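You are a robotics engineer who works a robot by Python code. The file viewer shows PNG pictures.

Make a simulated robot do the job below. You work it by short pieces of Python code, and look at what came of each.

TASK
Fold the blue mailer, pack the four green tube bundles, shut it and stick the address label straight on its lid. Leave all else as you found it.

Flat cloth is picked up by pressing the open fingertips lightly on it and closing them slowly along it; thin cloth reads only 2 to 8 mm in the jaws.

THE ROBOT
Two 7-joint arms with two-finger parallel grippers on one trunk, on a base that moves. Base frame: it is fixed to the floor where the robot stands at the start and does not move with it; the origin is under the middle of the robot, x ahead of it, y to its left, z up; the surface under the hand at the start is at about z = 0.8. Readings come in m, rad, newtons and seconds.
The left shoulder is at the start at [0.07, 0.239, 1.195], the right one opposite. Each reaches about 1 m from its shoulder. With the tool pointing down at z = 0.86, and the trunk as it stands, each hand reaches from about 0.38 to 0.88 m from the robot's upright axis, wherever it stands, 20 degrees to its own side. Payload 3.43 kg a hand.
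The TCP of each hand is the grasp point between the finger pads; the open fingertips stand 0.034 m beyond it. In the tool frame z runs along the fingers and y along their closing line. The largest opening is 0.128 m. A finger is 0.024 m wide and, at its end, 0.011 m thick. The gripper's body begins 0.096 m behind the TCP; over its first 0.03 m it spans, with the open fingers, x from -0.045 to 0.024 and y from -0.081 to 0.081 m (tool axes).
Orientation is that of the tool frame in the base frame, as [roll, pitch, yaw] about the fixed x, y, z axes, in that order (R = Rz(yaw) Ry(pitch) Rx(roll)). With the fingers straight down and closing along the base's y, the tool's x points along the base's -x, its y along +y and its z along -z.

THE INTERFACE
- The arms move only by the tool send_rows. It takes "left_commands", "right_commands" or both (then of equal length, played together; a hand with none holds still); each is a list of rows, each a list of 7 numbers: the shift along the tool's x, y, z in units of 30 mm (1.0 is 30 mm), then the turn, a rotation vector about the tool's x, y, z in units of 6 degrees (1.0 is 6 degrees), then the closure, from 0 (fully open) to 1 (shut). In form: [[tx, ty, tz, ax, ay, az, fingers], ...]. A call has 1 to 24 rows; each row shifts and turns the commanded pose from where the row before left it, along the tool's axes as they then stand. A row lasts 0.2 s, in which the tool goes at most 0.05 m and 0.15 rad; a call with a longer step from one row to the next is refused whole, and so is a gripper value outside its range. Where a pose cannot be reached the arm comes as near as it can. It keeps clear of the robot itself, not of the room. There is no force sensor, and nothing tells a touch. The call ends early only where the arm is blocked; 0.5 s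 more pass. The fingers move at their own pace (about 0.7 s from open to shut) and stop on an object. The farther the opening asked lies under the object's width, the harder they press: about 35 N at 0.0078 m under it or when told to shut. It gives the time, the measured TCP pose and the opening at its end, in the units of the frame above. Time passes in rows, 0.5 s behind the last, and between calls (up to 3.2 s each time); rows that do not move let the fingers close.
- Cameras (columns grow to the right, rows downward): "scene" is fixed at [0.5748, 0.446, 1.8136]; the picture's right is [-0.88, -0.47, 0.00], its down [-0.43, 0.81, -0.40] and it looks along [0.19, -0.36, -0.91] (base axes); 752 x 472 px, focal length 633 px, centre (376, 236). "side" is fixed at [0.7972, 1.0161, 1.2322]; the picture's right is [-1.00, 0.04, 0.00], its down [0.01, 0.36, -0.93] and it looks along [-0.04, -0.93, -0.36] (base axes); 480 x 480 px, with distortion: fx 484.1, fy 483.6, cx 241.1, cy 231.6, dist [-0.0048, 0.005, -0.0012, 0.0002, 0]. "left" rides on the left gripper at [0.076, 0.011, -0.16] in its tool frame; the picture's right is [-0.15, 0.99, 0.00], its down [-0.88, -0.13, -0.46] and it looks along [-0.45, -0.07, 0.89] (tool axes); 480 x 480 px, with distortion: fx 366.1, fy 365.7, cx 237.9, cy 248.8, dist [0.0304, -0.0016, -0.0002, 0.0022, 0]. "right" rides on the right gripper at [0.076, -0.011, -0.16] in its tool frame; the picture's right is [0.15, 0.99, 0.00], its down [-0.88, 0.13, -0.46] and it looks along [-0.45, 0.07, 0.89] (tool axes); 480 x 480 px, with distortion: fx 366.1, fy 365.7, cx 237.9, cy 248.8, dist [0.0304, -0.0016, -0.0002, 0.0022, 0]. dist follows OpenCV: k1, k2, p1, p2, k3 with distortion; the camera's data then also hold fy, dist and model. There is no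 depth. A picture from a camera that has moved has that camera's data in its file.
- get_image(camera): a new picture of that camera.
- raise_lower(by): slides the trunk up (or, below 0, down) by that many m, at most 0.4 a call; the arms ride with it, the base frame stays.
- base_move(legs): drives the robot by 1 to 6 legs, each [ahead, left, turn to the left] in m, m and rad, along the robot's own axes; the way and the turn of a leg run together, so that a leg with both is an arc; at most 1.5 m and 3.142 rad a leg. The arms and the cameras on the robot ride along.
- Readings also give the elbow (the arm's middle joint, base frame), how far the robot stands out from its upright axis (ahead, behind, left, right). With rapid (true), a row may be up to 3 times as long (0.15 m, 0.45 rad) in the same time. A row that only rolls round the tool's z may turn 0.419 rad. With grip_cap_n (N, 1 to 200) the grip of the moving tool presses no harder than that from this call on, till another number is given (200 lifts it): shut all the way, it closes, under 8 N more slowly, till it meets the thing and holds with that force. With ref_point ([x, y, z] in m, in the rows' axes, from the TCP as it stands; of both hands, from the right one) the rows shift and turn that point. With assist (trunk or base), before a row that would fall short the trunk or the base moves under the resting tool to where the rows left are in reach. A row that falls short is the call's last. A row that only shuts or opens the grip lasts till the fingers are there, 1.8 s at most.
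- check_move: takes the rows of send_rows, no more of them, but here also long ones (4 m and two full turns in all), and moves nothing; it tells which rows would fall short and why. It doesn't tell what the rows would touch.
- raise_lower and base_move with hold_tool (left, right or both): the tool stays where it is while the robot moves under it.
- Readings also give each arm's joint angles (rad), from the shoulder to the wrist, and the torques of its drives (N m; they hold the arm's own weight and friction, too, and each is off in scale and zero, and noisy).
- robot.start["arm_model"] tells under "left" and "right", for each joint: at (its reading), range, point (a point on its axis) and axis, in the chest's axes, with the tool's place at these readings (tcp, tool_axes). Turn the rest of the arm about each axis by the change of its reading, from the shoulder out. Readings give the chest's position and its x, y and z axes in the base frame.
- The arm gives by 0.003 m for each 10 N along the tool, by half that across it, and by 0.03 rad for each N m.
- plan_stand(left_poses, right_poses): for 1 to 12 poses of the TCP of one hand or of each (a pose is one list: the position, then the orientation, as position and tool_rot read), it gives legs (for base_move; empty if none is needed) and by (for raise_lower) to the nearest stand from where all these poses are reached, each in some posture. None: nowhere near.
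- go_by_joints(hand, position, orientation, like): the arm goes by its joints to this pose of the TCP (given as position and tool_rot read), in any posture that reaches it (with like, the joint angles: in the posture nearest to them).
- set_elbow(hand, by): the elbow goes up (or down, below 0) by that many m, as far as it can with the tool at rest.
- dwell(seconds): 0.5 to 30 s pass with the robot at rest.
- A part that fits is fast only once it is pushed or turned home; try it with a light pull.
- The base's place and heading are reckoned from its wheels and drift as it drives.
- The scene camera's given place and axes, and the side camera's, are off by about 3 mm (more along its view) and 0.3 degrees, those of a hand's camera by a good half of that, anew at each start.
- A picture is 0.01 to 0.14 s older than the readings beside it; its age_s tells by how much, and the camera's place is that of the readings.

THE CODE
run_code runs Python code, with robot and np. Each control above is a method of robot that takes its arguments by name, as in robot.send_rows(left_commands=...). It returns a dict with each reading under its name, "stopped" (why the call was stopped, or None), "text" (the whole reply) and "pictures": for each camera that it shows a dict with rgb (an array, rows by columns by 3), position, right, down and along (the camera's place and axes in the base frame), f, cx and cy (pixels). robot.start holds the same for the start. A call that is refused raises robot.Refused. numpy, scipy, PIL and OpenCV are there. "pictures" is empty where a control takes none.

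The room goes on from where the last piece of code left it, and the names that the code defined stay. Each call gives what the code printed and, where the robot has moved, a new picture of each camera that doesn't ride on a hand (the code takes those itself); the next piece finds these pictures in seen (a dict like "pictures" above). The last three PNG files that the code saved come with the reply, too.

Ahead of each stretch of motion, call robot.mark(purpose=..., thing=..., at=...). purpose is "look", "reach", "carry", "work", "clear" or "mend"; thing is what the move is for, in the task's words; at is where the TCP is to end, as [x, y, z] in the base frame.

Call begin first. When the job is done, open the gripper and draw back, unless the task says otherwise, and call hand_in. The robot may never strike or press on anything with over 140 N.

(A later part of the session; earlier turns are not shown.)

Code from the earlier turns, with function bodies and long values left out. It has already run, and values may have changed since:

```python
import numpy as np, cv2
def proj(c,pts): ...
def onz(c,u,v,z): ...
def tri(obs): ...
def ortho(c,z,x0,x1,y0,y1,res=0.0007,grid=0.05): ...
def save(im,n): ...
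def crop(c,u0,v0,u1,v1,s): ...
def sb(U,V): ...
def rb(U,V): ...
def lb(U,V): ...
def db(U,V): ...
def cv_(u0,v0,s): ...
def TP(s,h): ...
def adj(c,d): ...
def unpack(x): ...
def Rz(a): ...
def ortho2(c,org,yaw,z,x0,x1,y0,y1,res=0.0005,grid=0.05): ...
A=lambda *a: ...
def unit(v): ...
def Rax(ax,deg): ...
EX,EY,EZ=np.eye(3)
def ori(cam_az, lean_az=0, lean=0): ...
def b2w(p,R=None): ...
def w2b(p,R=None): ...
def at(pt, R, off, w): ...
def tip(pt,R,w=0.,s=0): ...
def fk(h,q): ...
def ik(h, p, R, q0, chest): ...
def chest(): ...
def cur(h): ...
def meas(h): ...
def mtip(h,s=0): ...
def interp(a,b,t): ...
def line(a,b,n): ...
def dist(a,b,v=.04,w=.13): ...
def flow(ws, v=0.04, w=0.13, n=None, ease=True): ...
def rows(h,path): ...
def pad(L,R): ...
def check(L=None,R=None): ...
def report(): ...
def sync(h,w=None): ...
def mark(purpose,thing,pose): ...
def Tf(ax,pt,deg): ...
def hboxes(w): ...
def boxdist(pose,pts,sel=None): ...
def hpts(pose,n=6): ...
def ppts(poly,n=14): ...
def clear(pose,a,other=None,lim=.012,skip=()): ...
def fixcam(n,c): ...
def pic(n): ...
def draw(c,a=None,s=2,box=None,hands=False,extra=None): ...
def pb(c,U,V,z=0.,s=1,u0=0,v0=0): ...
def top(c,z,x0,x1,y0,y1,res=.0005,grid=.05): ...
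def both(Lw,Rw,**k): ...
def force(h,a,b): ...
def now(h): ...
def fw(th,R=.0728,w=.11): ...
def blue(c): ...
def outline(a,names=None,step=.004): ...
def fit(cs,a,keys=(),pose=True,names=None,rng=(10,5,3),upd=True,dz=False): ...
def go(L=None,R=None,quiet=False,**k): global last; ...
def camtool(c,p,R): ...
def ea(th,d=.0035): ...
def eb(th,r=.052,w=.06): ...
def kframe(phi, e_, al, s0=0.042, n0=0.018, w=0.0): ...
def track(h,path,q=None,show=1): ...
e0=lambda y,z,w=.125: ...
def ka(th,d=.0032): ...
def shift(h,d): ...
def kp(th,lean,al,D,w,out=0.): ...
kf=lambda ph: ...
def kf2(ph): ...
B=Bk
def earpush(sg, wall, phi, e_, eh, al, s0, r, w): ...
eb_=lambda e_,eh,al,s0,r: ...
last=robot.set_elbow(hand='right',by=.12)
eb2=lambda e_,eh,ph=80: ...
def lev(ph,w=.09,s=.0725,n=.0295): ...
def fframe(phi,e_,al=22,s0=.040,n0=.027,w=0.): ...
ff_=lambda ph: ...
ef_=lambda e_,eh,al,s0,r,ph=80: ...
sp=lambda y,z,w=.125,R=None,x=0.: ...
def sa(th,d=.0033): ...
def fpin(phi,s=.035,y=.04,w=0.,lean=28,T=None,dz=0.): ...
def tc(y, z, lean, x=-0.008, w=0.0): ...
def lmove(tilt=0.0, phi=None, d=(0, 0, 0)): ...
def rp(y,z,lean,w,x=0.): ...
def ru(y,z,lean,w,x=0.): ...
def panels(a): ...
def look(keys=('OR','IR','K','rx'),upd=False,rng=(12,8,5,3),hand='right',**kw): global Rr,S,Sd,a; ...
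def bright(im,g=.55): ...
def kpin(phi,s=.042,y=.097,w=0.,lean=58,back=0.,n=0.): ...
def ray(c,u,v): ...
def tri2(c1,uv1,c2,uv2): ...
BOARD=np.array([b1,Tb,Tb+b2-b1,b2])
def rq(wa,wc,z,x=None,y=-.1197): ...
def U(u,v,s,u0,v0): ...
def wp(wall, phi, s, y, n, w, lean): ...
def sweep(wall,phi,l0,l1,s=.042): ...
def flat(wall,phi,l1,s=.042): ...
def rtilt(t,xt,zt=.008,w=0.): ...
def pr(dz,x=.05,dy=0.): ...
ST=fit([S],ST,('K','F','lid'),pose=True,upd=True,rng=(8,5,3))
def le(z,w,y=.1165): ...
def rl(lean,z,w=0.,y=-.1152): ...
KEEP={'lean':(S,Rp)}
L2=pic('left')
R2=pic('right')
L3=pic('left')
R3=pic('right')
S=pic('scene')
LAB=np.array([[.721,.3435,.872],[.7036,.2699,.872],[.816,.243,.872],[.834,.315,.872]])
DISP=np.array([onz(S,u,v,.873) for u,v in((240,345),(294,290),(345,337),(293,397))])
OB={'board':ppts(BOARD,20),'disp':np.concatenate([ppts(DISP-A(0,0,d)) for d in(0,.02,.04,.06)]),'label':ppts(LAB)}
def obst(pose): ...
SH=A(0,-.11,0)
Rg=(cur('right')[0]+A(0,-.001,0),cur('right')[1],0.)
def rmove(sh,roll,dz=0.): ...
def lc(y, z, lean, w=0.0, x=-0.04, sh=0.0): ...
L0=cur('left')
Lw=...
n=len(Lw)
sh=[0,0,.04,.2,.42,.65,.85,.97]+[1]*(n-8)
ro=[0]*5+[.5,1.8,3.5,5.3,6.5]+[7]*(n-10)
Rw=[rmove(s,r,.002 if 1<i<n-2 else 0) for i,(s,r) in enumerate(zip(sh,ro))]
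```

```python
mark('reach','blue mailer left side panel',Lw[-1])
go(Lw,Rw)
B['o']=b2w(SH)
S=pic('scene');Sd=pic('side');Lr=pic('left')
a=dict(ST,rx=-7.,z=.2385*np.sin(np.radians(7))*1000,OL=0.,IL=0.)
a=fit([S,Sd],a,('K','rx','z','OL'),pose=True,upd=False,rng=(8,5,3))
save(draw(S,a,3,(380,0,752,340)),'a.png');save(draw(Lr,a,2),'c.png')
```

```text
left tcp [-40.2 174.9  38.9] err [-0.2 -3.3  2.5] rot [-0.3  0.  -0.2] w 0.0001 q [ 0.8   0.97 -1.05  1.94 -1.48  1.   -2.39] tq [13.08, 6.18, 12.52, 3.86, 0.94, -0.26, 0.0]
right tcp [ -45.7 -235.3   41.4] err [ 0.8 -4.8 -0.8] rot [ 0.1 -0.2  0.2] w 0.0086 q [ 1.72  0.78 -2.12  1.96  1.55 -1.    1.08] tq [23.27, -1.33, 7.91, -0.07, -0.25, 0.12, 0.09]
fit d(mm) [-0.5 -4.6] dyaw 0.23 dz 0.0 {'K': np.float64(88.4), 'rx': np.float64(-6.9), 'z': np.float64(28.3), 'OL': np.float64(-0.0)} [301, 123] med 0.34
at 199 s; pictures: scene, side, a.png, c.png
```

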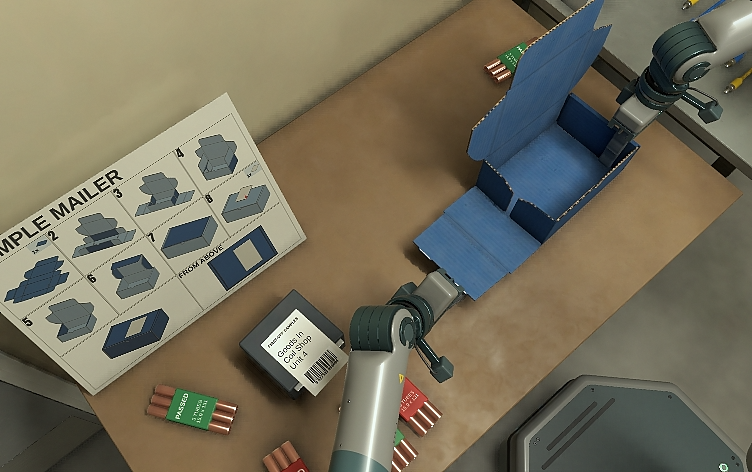

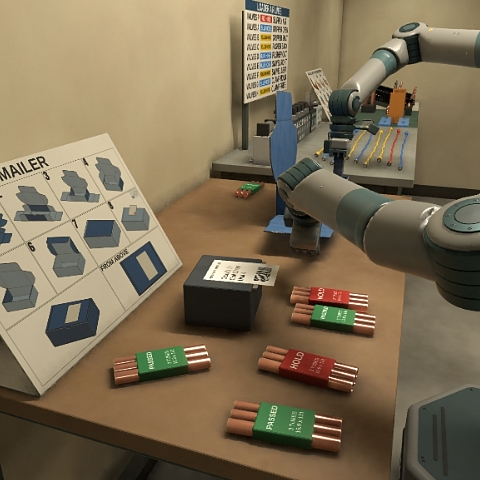

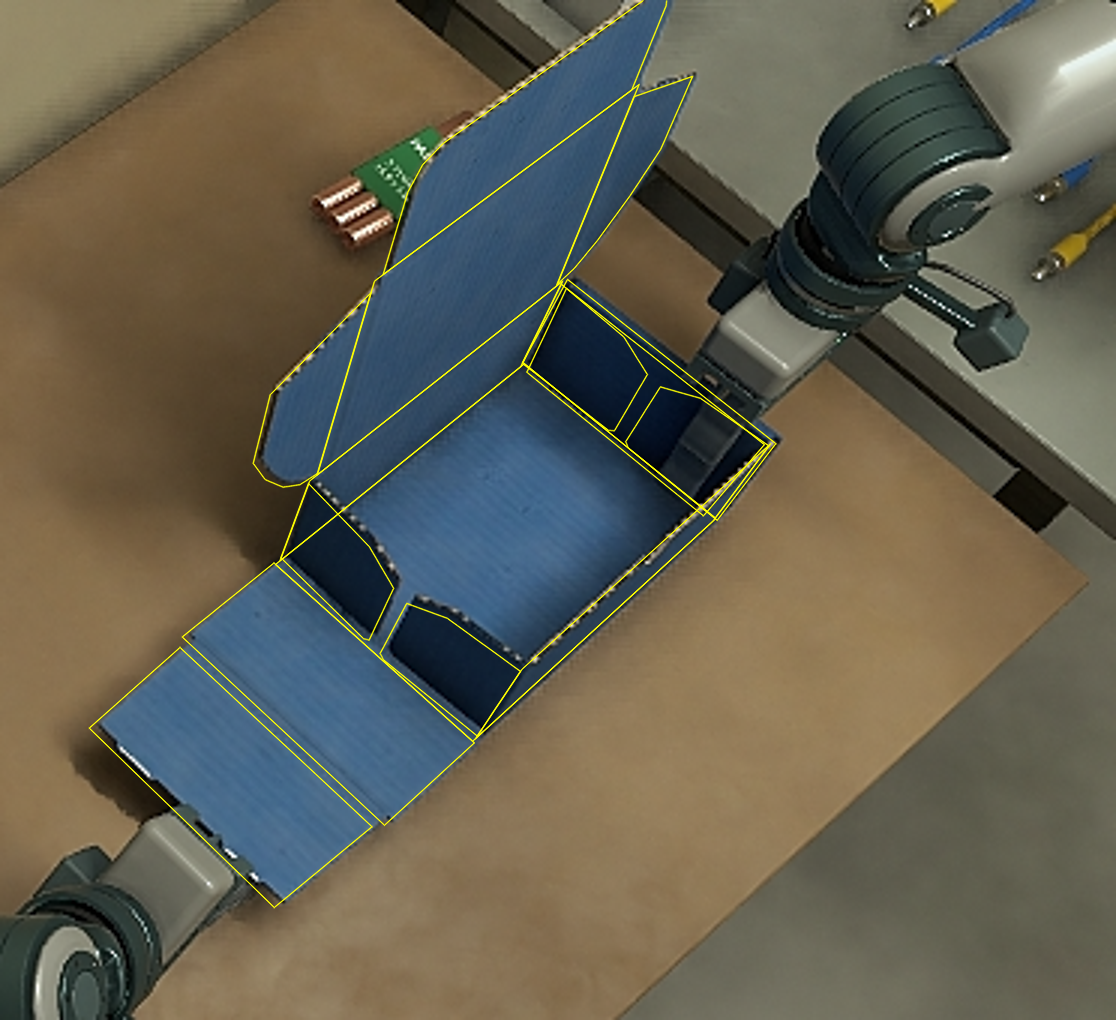

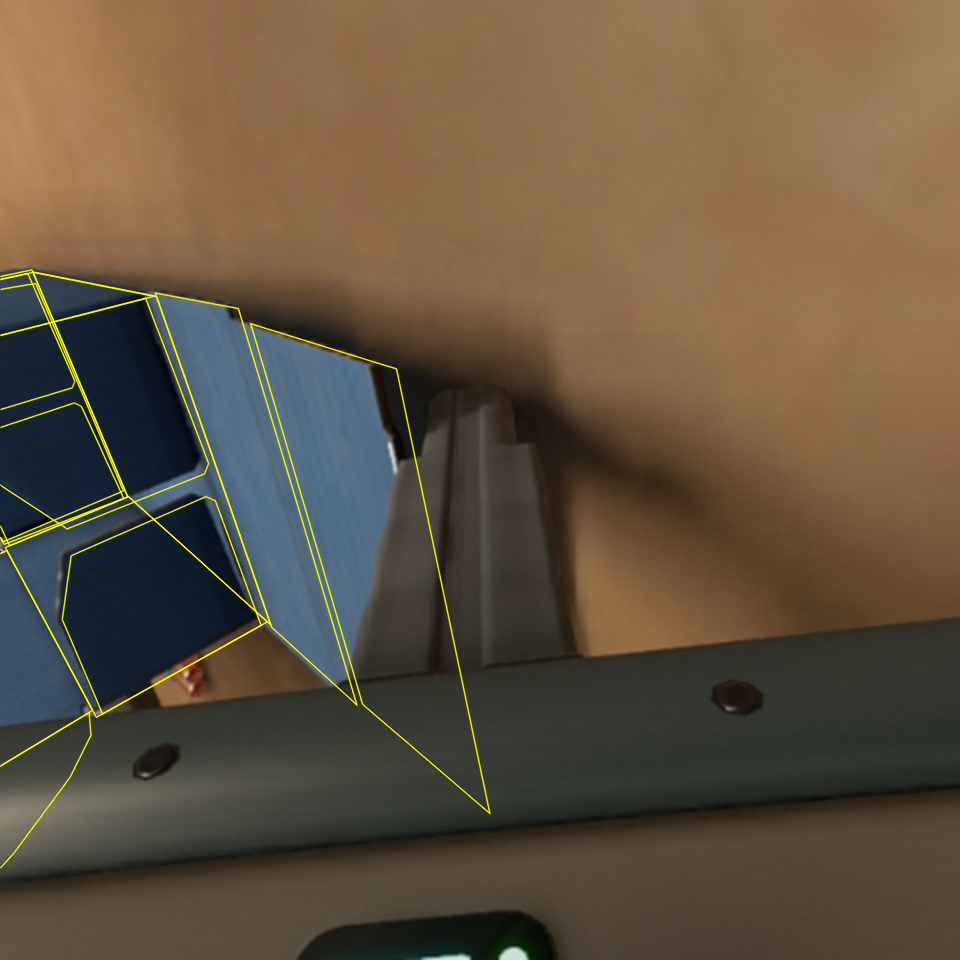

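```python
import inspect
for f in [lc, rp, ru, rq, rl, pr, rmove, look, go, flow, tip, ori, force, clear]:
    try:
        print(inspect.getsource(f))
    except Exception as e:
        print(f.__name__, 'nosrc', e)
print(B, ST)
print(cur('left')); print(cur('right'))
S=pic('scene'); Sd=pic('side'); Lf=pic('left'); Rr=pic('right')
save(crop(S,380,0,752,340,3),'a.png'); save(Sd['rgb'],'b.png'); save(np.hstack([Lf['rgb'],Rr['rgb']]),'c.png')
```

```text
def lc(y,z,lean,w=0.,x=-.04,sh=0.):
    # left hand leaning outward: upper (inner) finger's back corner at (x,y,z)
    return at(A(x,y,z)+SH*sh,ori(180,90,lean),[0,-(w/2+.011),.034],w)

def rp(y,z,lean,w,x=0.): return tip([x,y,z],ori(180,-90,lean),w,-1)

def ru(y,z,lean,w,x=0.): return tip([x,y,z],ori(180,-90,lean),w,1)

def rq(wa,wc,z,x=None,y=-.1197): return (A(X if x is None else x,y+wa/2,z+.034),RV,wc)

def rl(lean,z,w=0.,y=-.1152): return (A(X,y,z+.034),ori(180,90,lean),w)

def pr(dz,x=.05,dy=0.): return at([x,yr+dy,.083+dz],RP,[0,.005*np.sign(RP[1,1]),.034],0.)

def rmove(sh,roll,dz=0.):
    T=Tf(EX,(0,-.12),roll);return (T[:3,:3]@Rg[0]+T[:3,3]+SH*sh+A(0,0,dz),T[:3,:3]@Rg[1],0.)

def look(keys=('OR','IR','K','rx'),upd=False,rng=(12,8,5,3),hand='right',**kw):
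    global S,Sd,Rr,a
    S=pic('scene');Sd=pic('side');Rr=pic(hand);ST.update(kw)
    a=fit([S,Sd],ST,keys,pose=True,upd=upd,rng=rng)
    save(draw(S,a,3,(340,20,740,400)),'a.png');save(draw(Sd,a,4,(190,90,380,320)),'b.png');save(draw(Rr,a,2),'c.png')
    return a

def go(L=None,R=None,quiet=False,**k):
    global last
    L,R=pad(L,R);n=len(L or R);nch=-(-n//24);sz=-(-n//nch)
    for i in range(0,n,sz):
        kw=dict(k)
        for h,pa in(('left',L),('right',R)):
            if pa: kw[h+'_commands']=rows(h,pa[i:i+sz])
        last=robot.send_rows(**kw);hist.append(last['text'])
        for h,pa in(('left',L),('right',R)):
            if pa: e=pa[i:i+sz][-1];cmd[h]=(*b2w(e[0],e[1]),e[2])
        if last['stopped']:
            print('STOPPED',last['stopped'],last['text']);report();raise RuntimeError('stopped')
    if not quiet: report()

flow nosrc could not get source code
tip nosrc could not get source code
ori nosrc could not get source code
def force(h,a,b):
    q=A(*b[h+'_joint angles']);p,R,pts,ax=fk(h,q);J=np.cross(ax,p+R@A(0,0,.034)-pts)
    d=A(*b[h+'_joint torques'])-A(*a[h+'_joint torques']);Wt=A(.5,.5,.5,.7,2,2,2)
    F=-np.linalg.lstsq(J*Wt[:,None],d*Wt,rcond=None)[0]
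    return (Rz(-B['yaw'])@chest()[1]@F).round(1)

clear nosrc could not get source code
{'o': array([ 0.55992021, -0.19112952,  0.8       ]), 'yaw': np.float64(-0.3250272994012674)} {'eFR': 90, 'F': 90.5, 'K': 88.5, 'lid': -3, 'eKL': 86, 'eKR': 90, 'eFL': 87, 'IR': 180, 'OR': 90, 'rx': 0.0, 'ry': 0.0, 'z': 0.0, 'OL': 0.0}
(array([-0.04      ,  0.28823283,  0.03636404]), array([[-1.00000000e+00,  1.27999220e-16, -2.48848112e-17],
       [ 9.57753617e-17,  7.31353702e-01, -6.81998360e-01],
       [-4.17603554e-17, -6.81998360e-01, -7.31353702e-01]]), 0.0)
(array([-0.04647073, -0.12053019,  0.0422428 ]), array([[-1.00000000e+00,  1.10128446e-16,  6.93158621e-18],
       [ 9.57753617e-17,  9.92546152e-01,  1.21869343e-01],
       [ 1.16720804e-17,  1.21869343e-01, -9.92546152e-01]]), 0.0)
at 199 s; pictures: a.png, b.png, c.png
```

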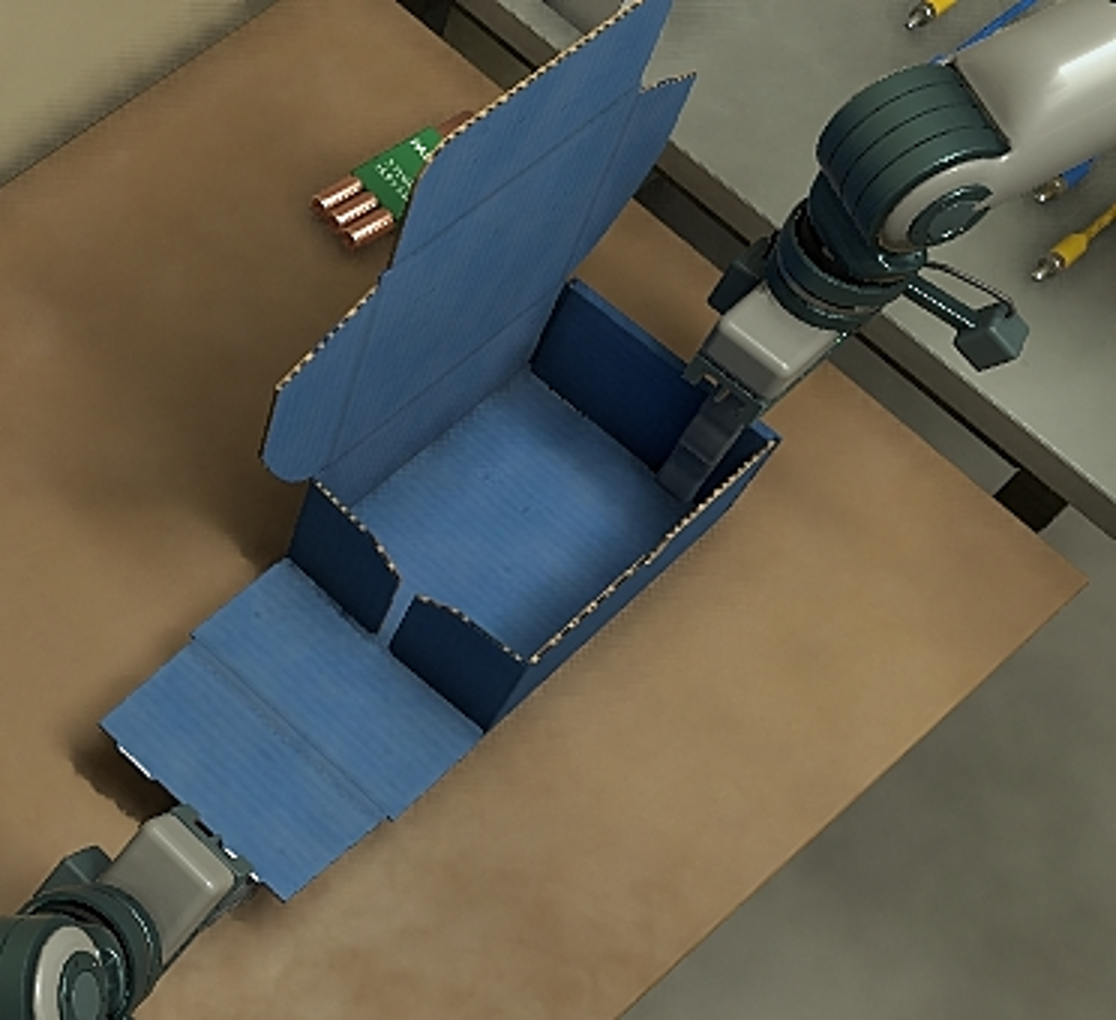

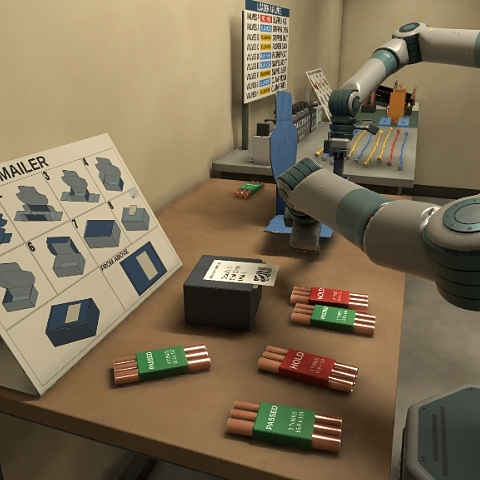

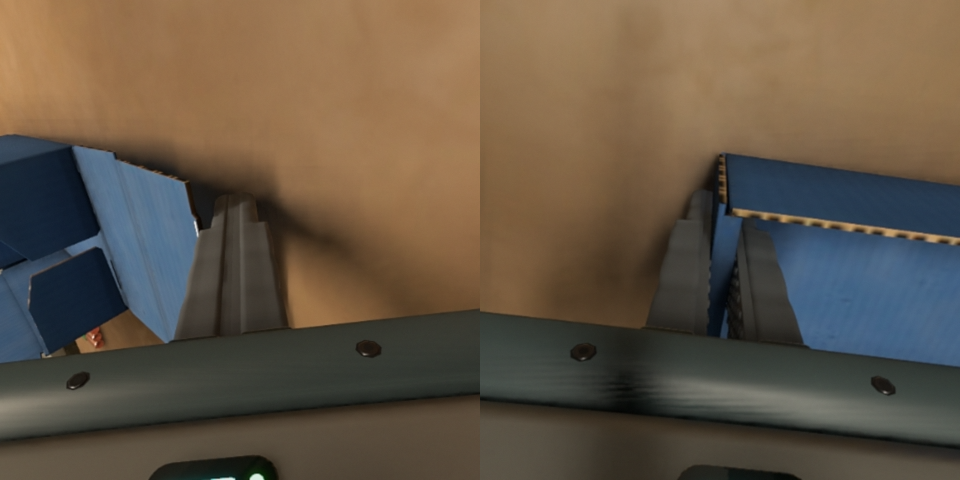

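```python
def lp(y,z,lean,w,x=-.04): return tip([x,y,z],ori(180,90,lean),w,1)
def lu(y,z,lean,w,x=-.04): return tip([x,y,z],ori(180,90,lean),w,-1)
def sidept(O,I,d):
    o,t,m=np.radians([O,O+I,O+I/2])
    return A(.1185,.001)+.0785*A(np.cos(o),np.sin(o))+.006*A(np.cos(m),np.sin(m))+d*A(np.cos(t),np.sin(t))+.0013*A(np.sin(t),-np.cos(t))
def corner_for(O,I,lean,t):
    l=np.radians(lean)
    return sidept(O,I,.0795)-t*A(np.sin(l),np.cos(l)) if O+I<90-lean else sidept(O,I,.0795-t)
for O,I,l,t in((14,3.5,45,.033),(22,5.5,49,.032),(30,8,53,.032),(45,11,57,.034),(60,15,61,.036),(75,19,63,.037),(87,24,63,.038)):
    print(O,I,corner_for(O,I,l,t).round(4))
print(mtip('left',-1),meas('left')[0]-cur('left')[0],meas('right')[0]-cur('right')[0])
print(rmove(0,7)[0]-cur('right')[0])
save(bright(crop(Lf,150,150,300,300,7),.6),'a.png')
```

```text
14 3.5 [0.2533 0.021 ]
22 5.5 [0.2437 0.0475]
30 8 [0.2297 0.0718]
45 11 [0.2043 0.0981]
60 15 [0.1726 0.1162]
75 19 [0.1377 0.1253]
87 24 [0.108  0.1245]
[-0.04028949  0.26153205  0.01421023] [-0.00020615 -0.00332535  0.00253596] [ 0.00077825 -0.00479317 -0.0008428 ]
[2.77555756e-17 2.77555756e-17 0.00000000e+00]
at 199 s; pictures: a.png
```

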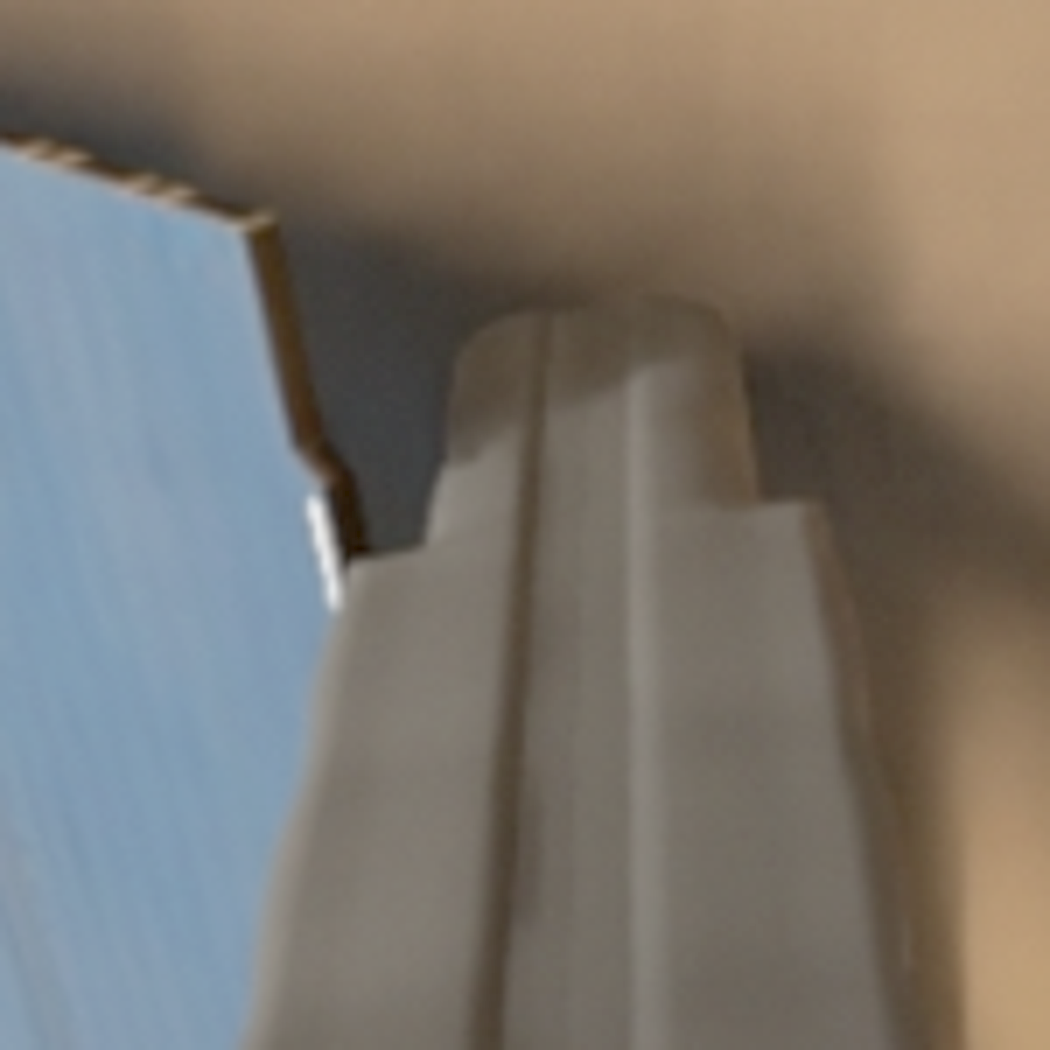

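```python
L0=cur('left');base_l=last
Lw=flow([L0,lc(.256,.029,46),lc(.246,.051,50),lc(.232,.074,53,.008),lc(.204,.100,57,.03),lc(.1726,.118,61,.05)],v=.016,w=.06)
n=len(Lw);ro=[6.3,4.6,2.8,1.1,0,-.7]+[-1]*(n-8)+[-.7,-.5]
Rw=[rmove(0,r,-.0003*min(i,4)) for i,r in enumerate(ro)]
print(n,[obst(p) for p in Lw[::4]],[round(hpts(p)[:,2].min(),3) for p in Lw])
t=check(Lw,Rw)
def look2(keys,hand='left',upd=False,rng=(10,7,5,3),names=None,**kw):
    global S,Sd,Rr,a
    S=pic('scene');Sd=pic('side');Rr=pic(hand);ST.update(kw)
    a=fit([S,Sd],ST,keys,pose=True,upd=upd,rng=rng,**({'names':names} if names else {}))
    save(draw(S,a,3,(380,0,752,340)),'a.png');save(bright(draw(Sd,a,5,(240,80,380,280)),.7),'b.png');save(bright(draw(Rr,a,2),.7),'c.png')
    return a
if 'every row' in t:
    mark('work','blue mailer left side wall',Lw[-1])
    go(Lw,Rw)
    print(force('left',base_l,last))
    look2(('OL','IL','K'),OL=60,IL=15)
```

```text
8 [{'board': 210, 'disp': 35, 'label': 48}, {'board': 218, 'disp': 67, 'label': 81}] [np.float64(0.01), np.float64(0.023), np.float64(0.038), np.float64(0.05), np.float64(0.055), np.float64(0.057), np.float64(0.056), np.float64(0.055)]
every row is in reach
left tcp [-41.3 218.  105.4] err [-1.3 -1.8  2.4] rot [-0.2 -0.2 -0.3] w 0.0497 q [ 0.76  0.91 -0.96  1.96 -1.28  0.86 -2.47] tq [13.57, 5.44, 12.16, 4.83, 1.18, -0.34, 0.03]
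right tcp [ -46.3 -118.1   42.4] err [ 0.1 -2.9  1.6] rot [ 0.1 -0.3  0. ] w 0.0086 q [ 1.74  0.7  -2.15  1.97  1.5  -1.09  1.2 ] tq [22.24, -2.4, 6.88, 0.55, -0.76, 0.46, 0.14]
[ 0.7  1.3 -0.7]
fit d(mm) [ 0.3 -1. ] dyaw -0.04 dz -0.0 {'OL': np.float64(70.1), 'IL': np.float64(234.0), 'K': np.float64(88.7)} [182, 107] med 0.35
at 201 s; pictures: scene, side, a.png, b.png, c.png
```

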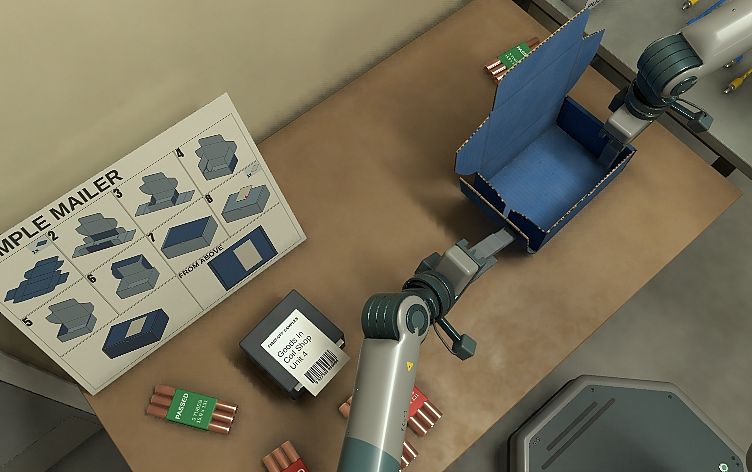

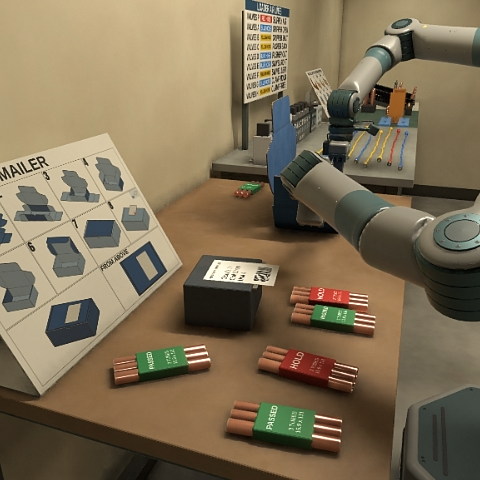

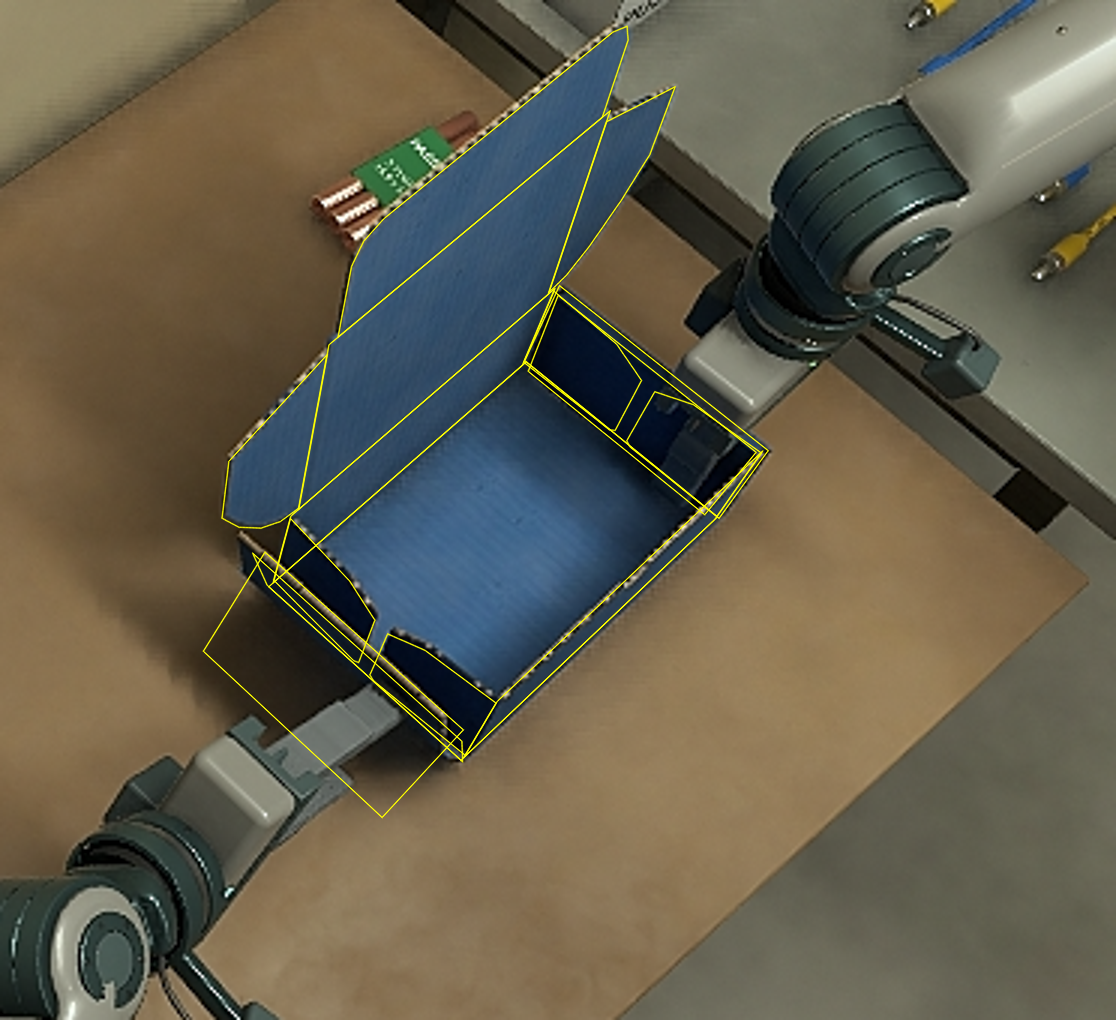

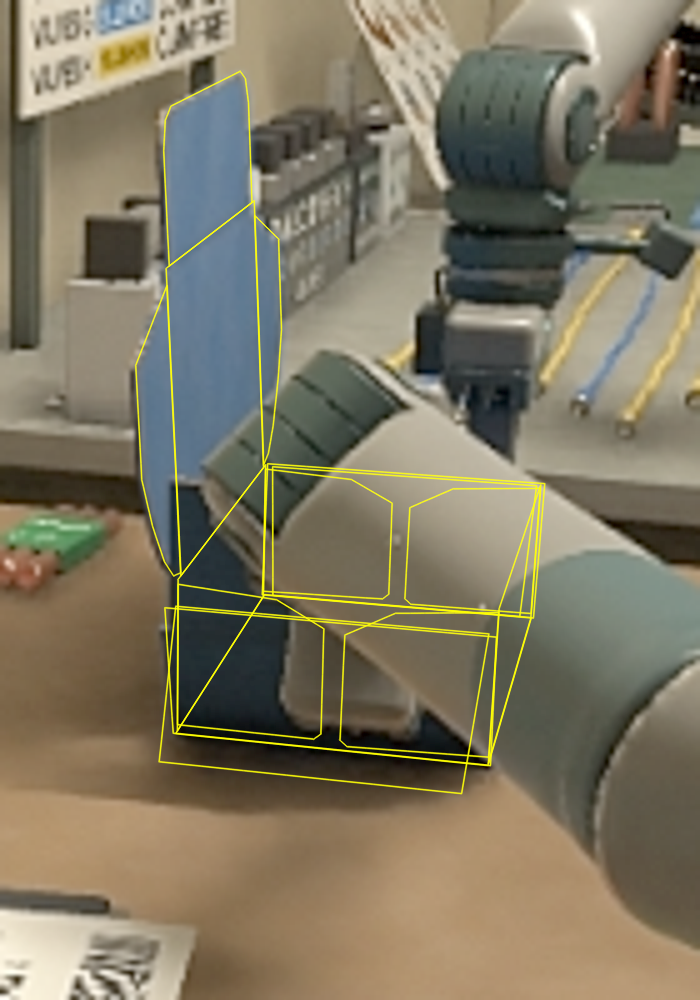

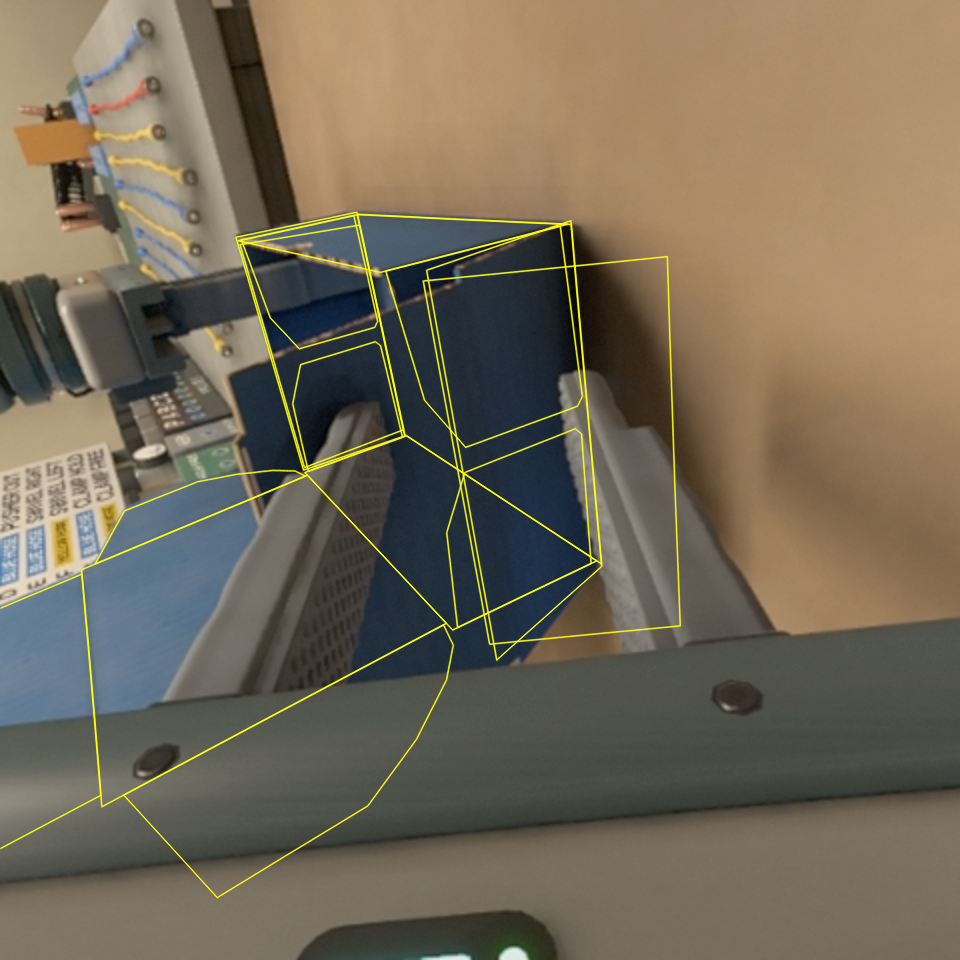

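```python
for O_,I_ in ((65,7),(62,12)):
    a=fit([Rr,Sd],dict(ST,OL=O_,IL=I_),('OL','IL'),pose=False,rng=(8,5,3),names=['OL','IL'])
save(bright(draw(Rr,a,3,(90,80,330,350)),.7),'c.png');save(draw(S,a,6,(440,150,580,280)),'a.png')
print(mtip('left',-1))
```

```text
fit d(mm) [0. 0.] dyaw 0.0 dz 0.0 {'OL': np.float64(63.5), 'IL': np.float64(-9.9)} [16, 19] med 0.54
fit d(mm) [0. 0.] dyaw 0.0 dz 0.0 {'OL': np.float64(63.5), 'IL': np.float64(6.4)} [18, 19] med 0.62
[-0.04149023  0.17619512  0.11081541]
at 201 s; pictures: c.png, a.png
```

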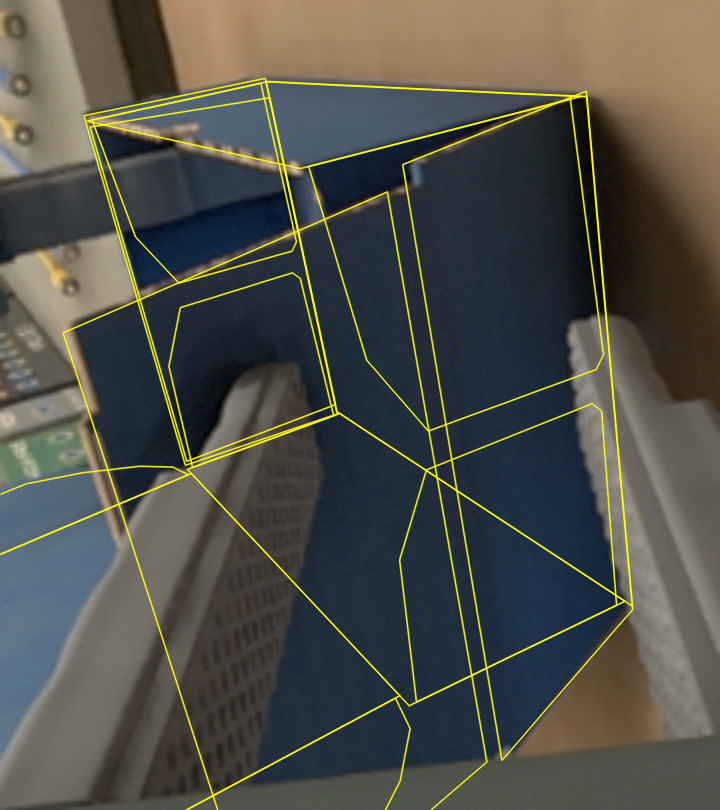

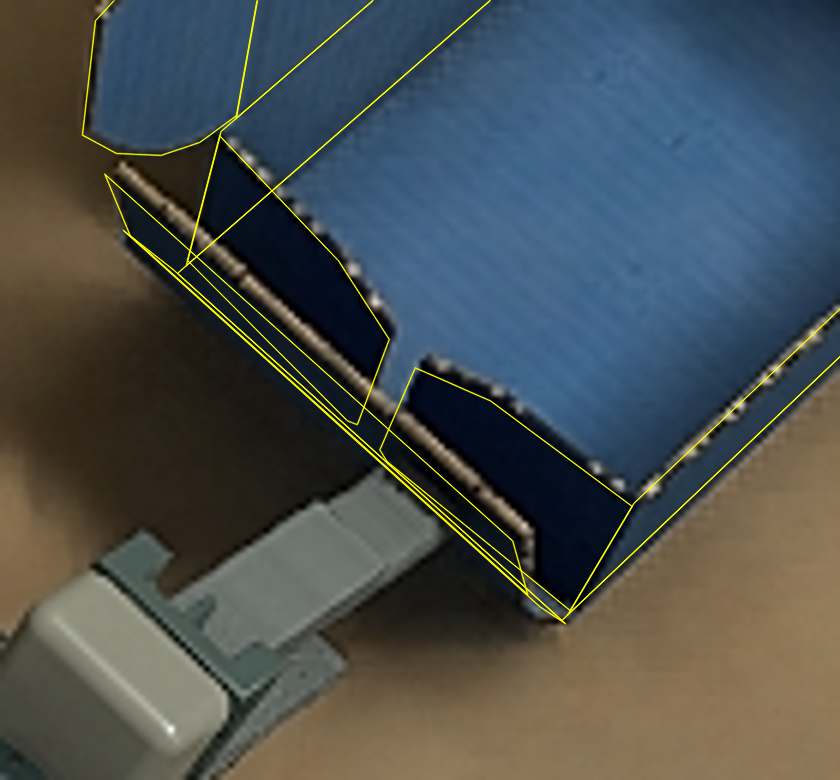

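```python
L0=cur('left')
Lw=flow([L0,lc(.139,.127,63,.056),lc(.109,.127,62,.06),lp(.127,.060,53,.060),lp(.1235,.0615,36,.059),lp(.1225,.065,18,.055)],v=.016,w=.07)
n=len(Lw);Rw=line(cur('right'),rmove(0,0,-.0012),3)
print(n,clear(Lw[-1],dict(ST,OL=90,IL=90),cur('right'),skip=('OL','IL','eFL','eKL')))
t=check(Lw,Rw)
if 'every row' in t:
    mark('work','blue mailer left inner wall',Lw[-1])
    go(Lw,Rw)
    print(force('left',base_l,last),mtip('left',1),mtip('left',-1))
    look2(('K','F'),OL=90,IL=88,eKL=88,eFL=88)
    save(draw(S,a,6,(440,150,580,280)),'a.png')
```

```text
16 {'hand': ('fin-', 99), 'zmin': np.float64(61.6)}
every row is in reach
left tcp [-40.6 102.8 109.5] err [-0.6 -4.1  3.7] rot [-0.4 -0.1  0.1] w 0.0551 q [ 1.26  0.46 -1.34  1.95 -1.78  1.43 -1.65] tq [16.94, 0.4, 12.72, 0.94, 0.35, 0.09, -0.09]
right tcp [ -44.1 -118.1   40.7] err [ 2.4 -2.6 -0.1] rot [ 0.1 -0.1  0.1] w 0.0086 q [ 1.74  0.7  -2.14  1.97  1.5  -1.09  1.2 ] tq [22.57, -1.99, 7.18, 0.01, -0.15, 0.55, -0.22]
[-2.6  0.7 -1. ] [-0.0405391   0.11814915  0.06853514] [-0.04048152  0.06587398  0.08595103]
fit d(mm) [-0.9 -1.1] dyaw -0.1 dz 0.0 {'K': np.float64(88.4), 'F': np.float64(94.1)} [214, 269] med 0.28
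at 205 s; pictures: scene, side, b.png, c.png, a.png
```

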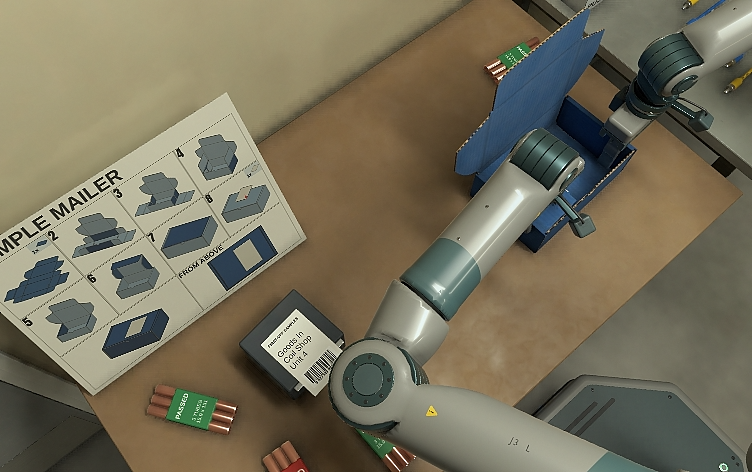

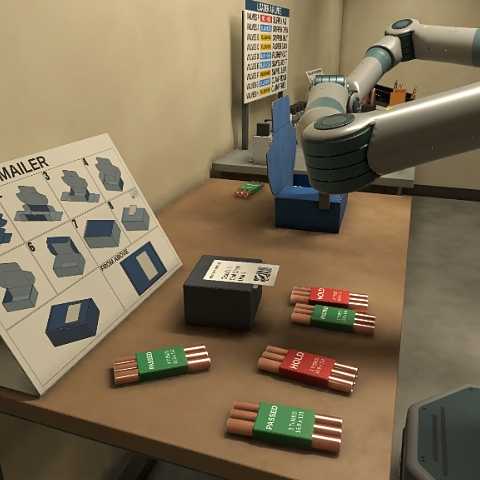

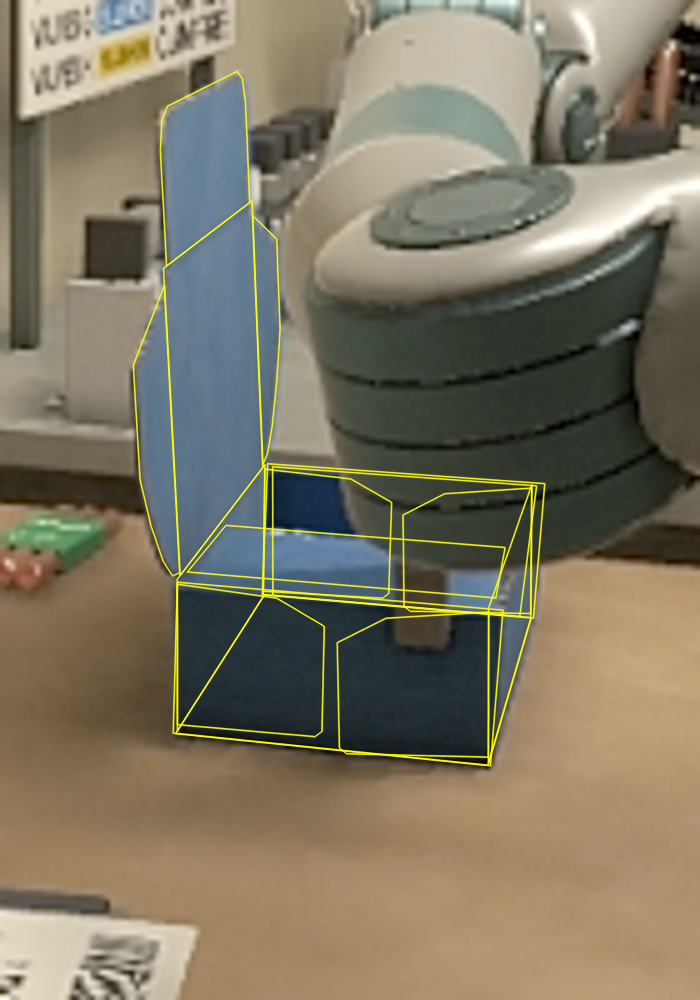

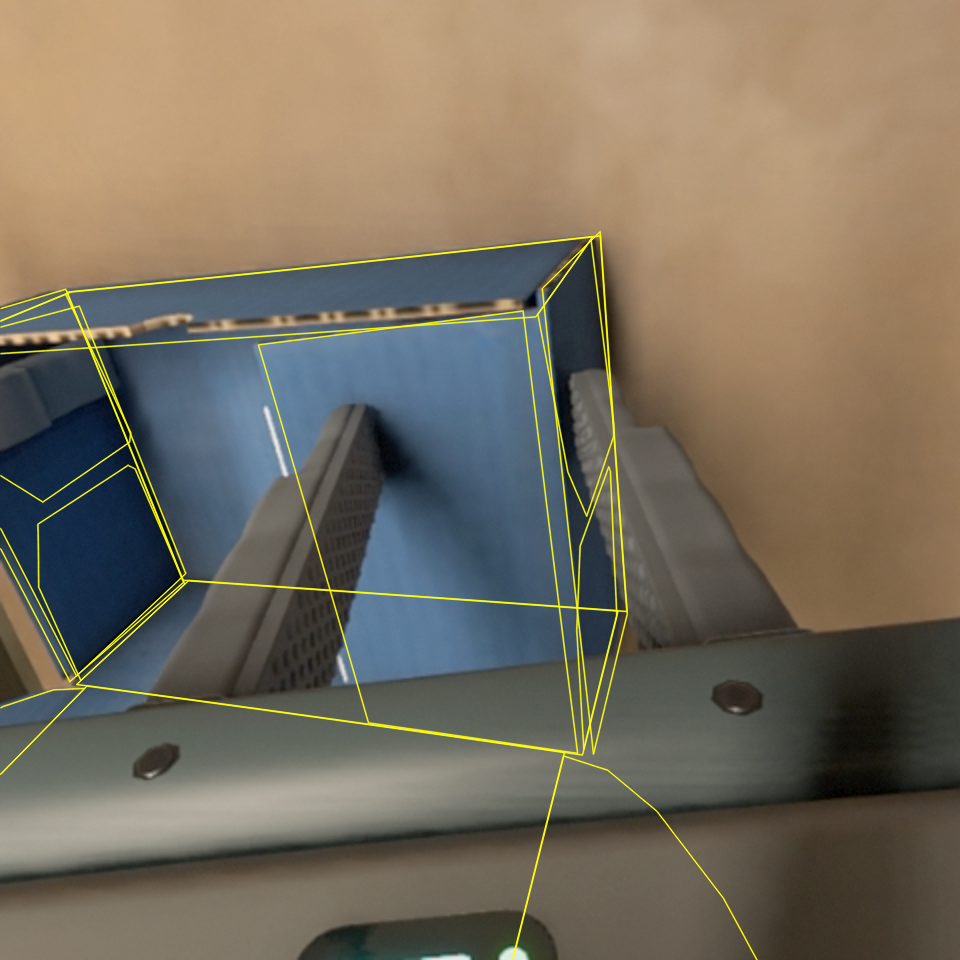

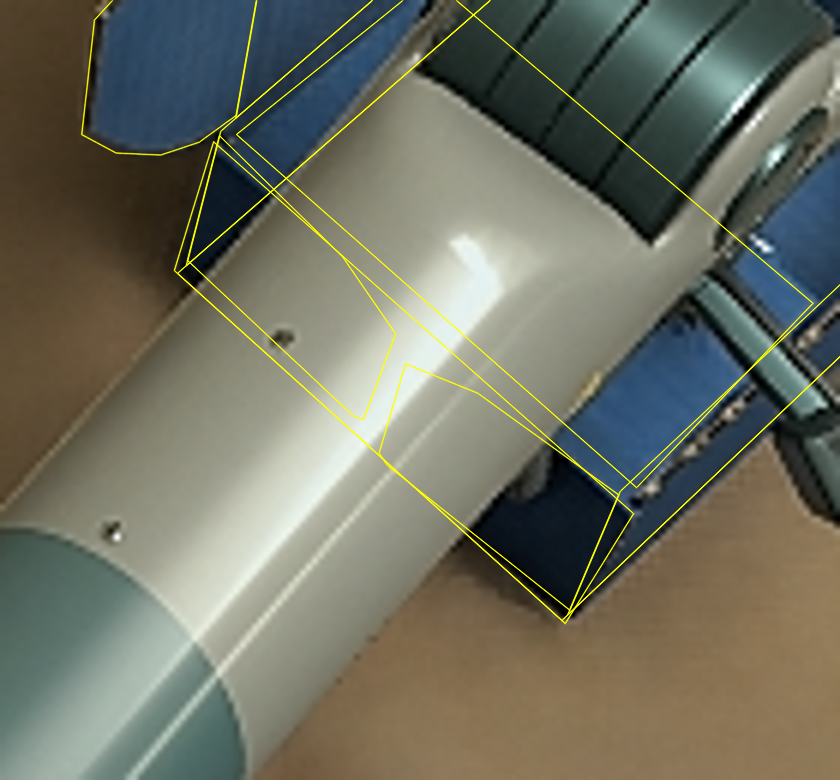

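```python
L0=cur('left');RV0=ori(180,90,0)
def lq(wa,wc,z,y=.1222,x=-.04): return (A(x,y-wa/2,z+.034),RV0,wc)
def ll(lean,z,w=0.,y=.1172,x=-.04): return (A(x,y,z+.034),ori(180,-90,lean),w)
Lw=flow([L0,lp(.1235,.060,6,.050),lp(.1235,.046,0,.040),lp(.1235,.034,0,.031),lp(.123,.018,0,.028),lp(.123,.006,0,.027)],v=.016,w=.07)
Lw+=[lq(.021,.024,.006),lq(.015,.017,.006),lq(.0105,.010,.006),lq(.009,.003,.006),lq(.009,0.,.006),ll(2,.006),ll(4,.006)]
print(len(Lw),clear(Lw[-1],dict(ST,OL=90,IL=180),cur('right'),skip=('OL','IL','eFL','eKL')))
t=check(Lw,None)
if 'every row' in t:
    mark('work','blue mailer left inner wall',Lw[-1])
    go(Lw,None)
    print(force('left',base_l,last),mtip('left',1),mtip('left',-1))
    look2(('K',),OL=90,IL=180,eKL=90,eFL=90)
    save(bright(draw(pic('right'),a,2),.6),'a.png');save(bright(crop(Rr,170,120,290,260,8),.5),'c.png')
```

```text
16 {'base': ('tip-', np.float64(4.4)), 'hand': ('body', 62), 'zmin': np.float64(5.3)}
every row is in reach
left tcp [-40.9 111.2  52.2] err [-0.9 -6.  12.2] rot [-2.7 -0.5 -0.3] w 0.0088 q [ 1.31  0.3  -1.52  1.81 -1.83  1.62 -1.6 ] tq [11.89, 0.53, 3.0, -1.53, 0.38, 1.33, -0.06]
right tcp [ -46.3 -119.3   40.7] err [ 0.1 -3.8 -0.1] rot [ 0.1 -0.  -0. ] w 0.0087 q [ 1.74  0.7  -2.14  1.97  1.51 -1.09  1.19] tq [22.2, -3.03, 7.11, 0.34, -0.39, 0.44, -0.05]
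[-2.4 -3.6 11.9] [-0.04053648  0.11636565  0.01830945] [-0.04058365  0.10756802  0.01811066]
fit d(mm) [-1.  -1.2] dyaw -0.3 dz -0.0 {'K': np.float64(88.5)} [237, 394] med 0.34
at 209 s; pictures: scene, side, b.png, a.png, c.png
```

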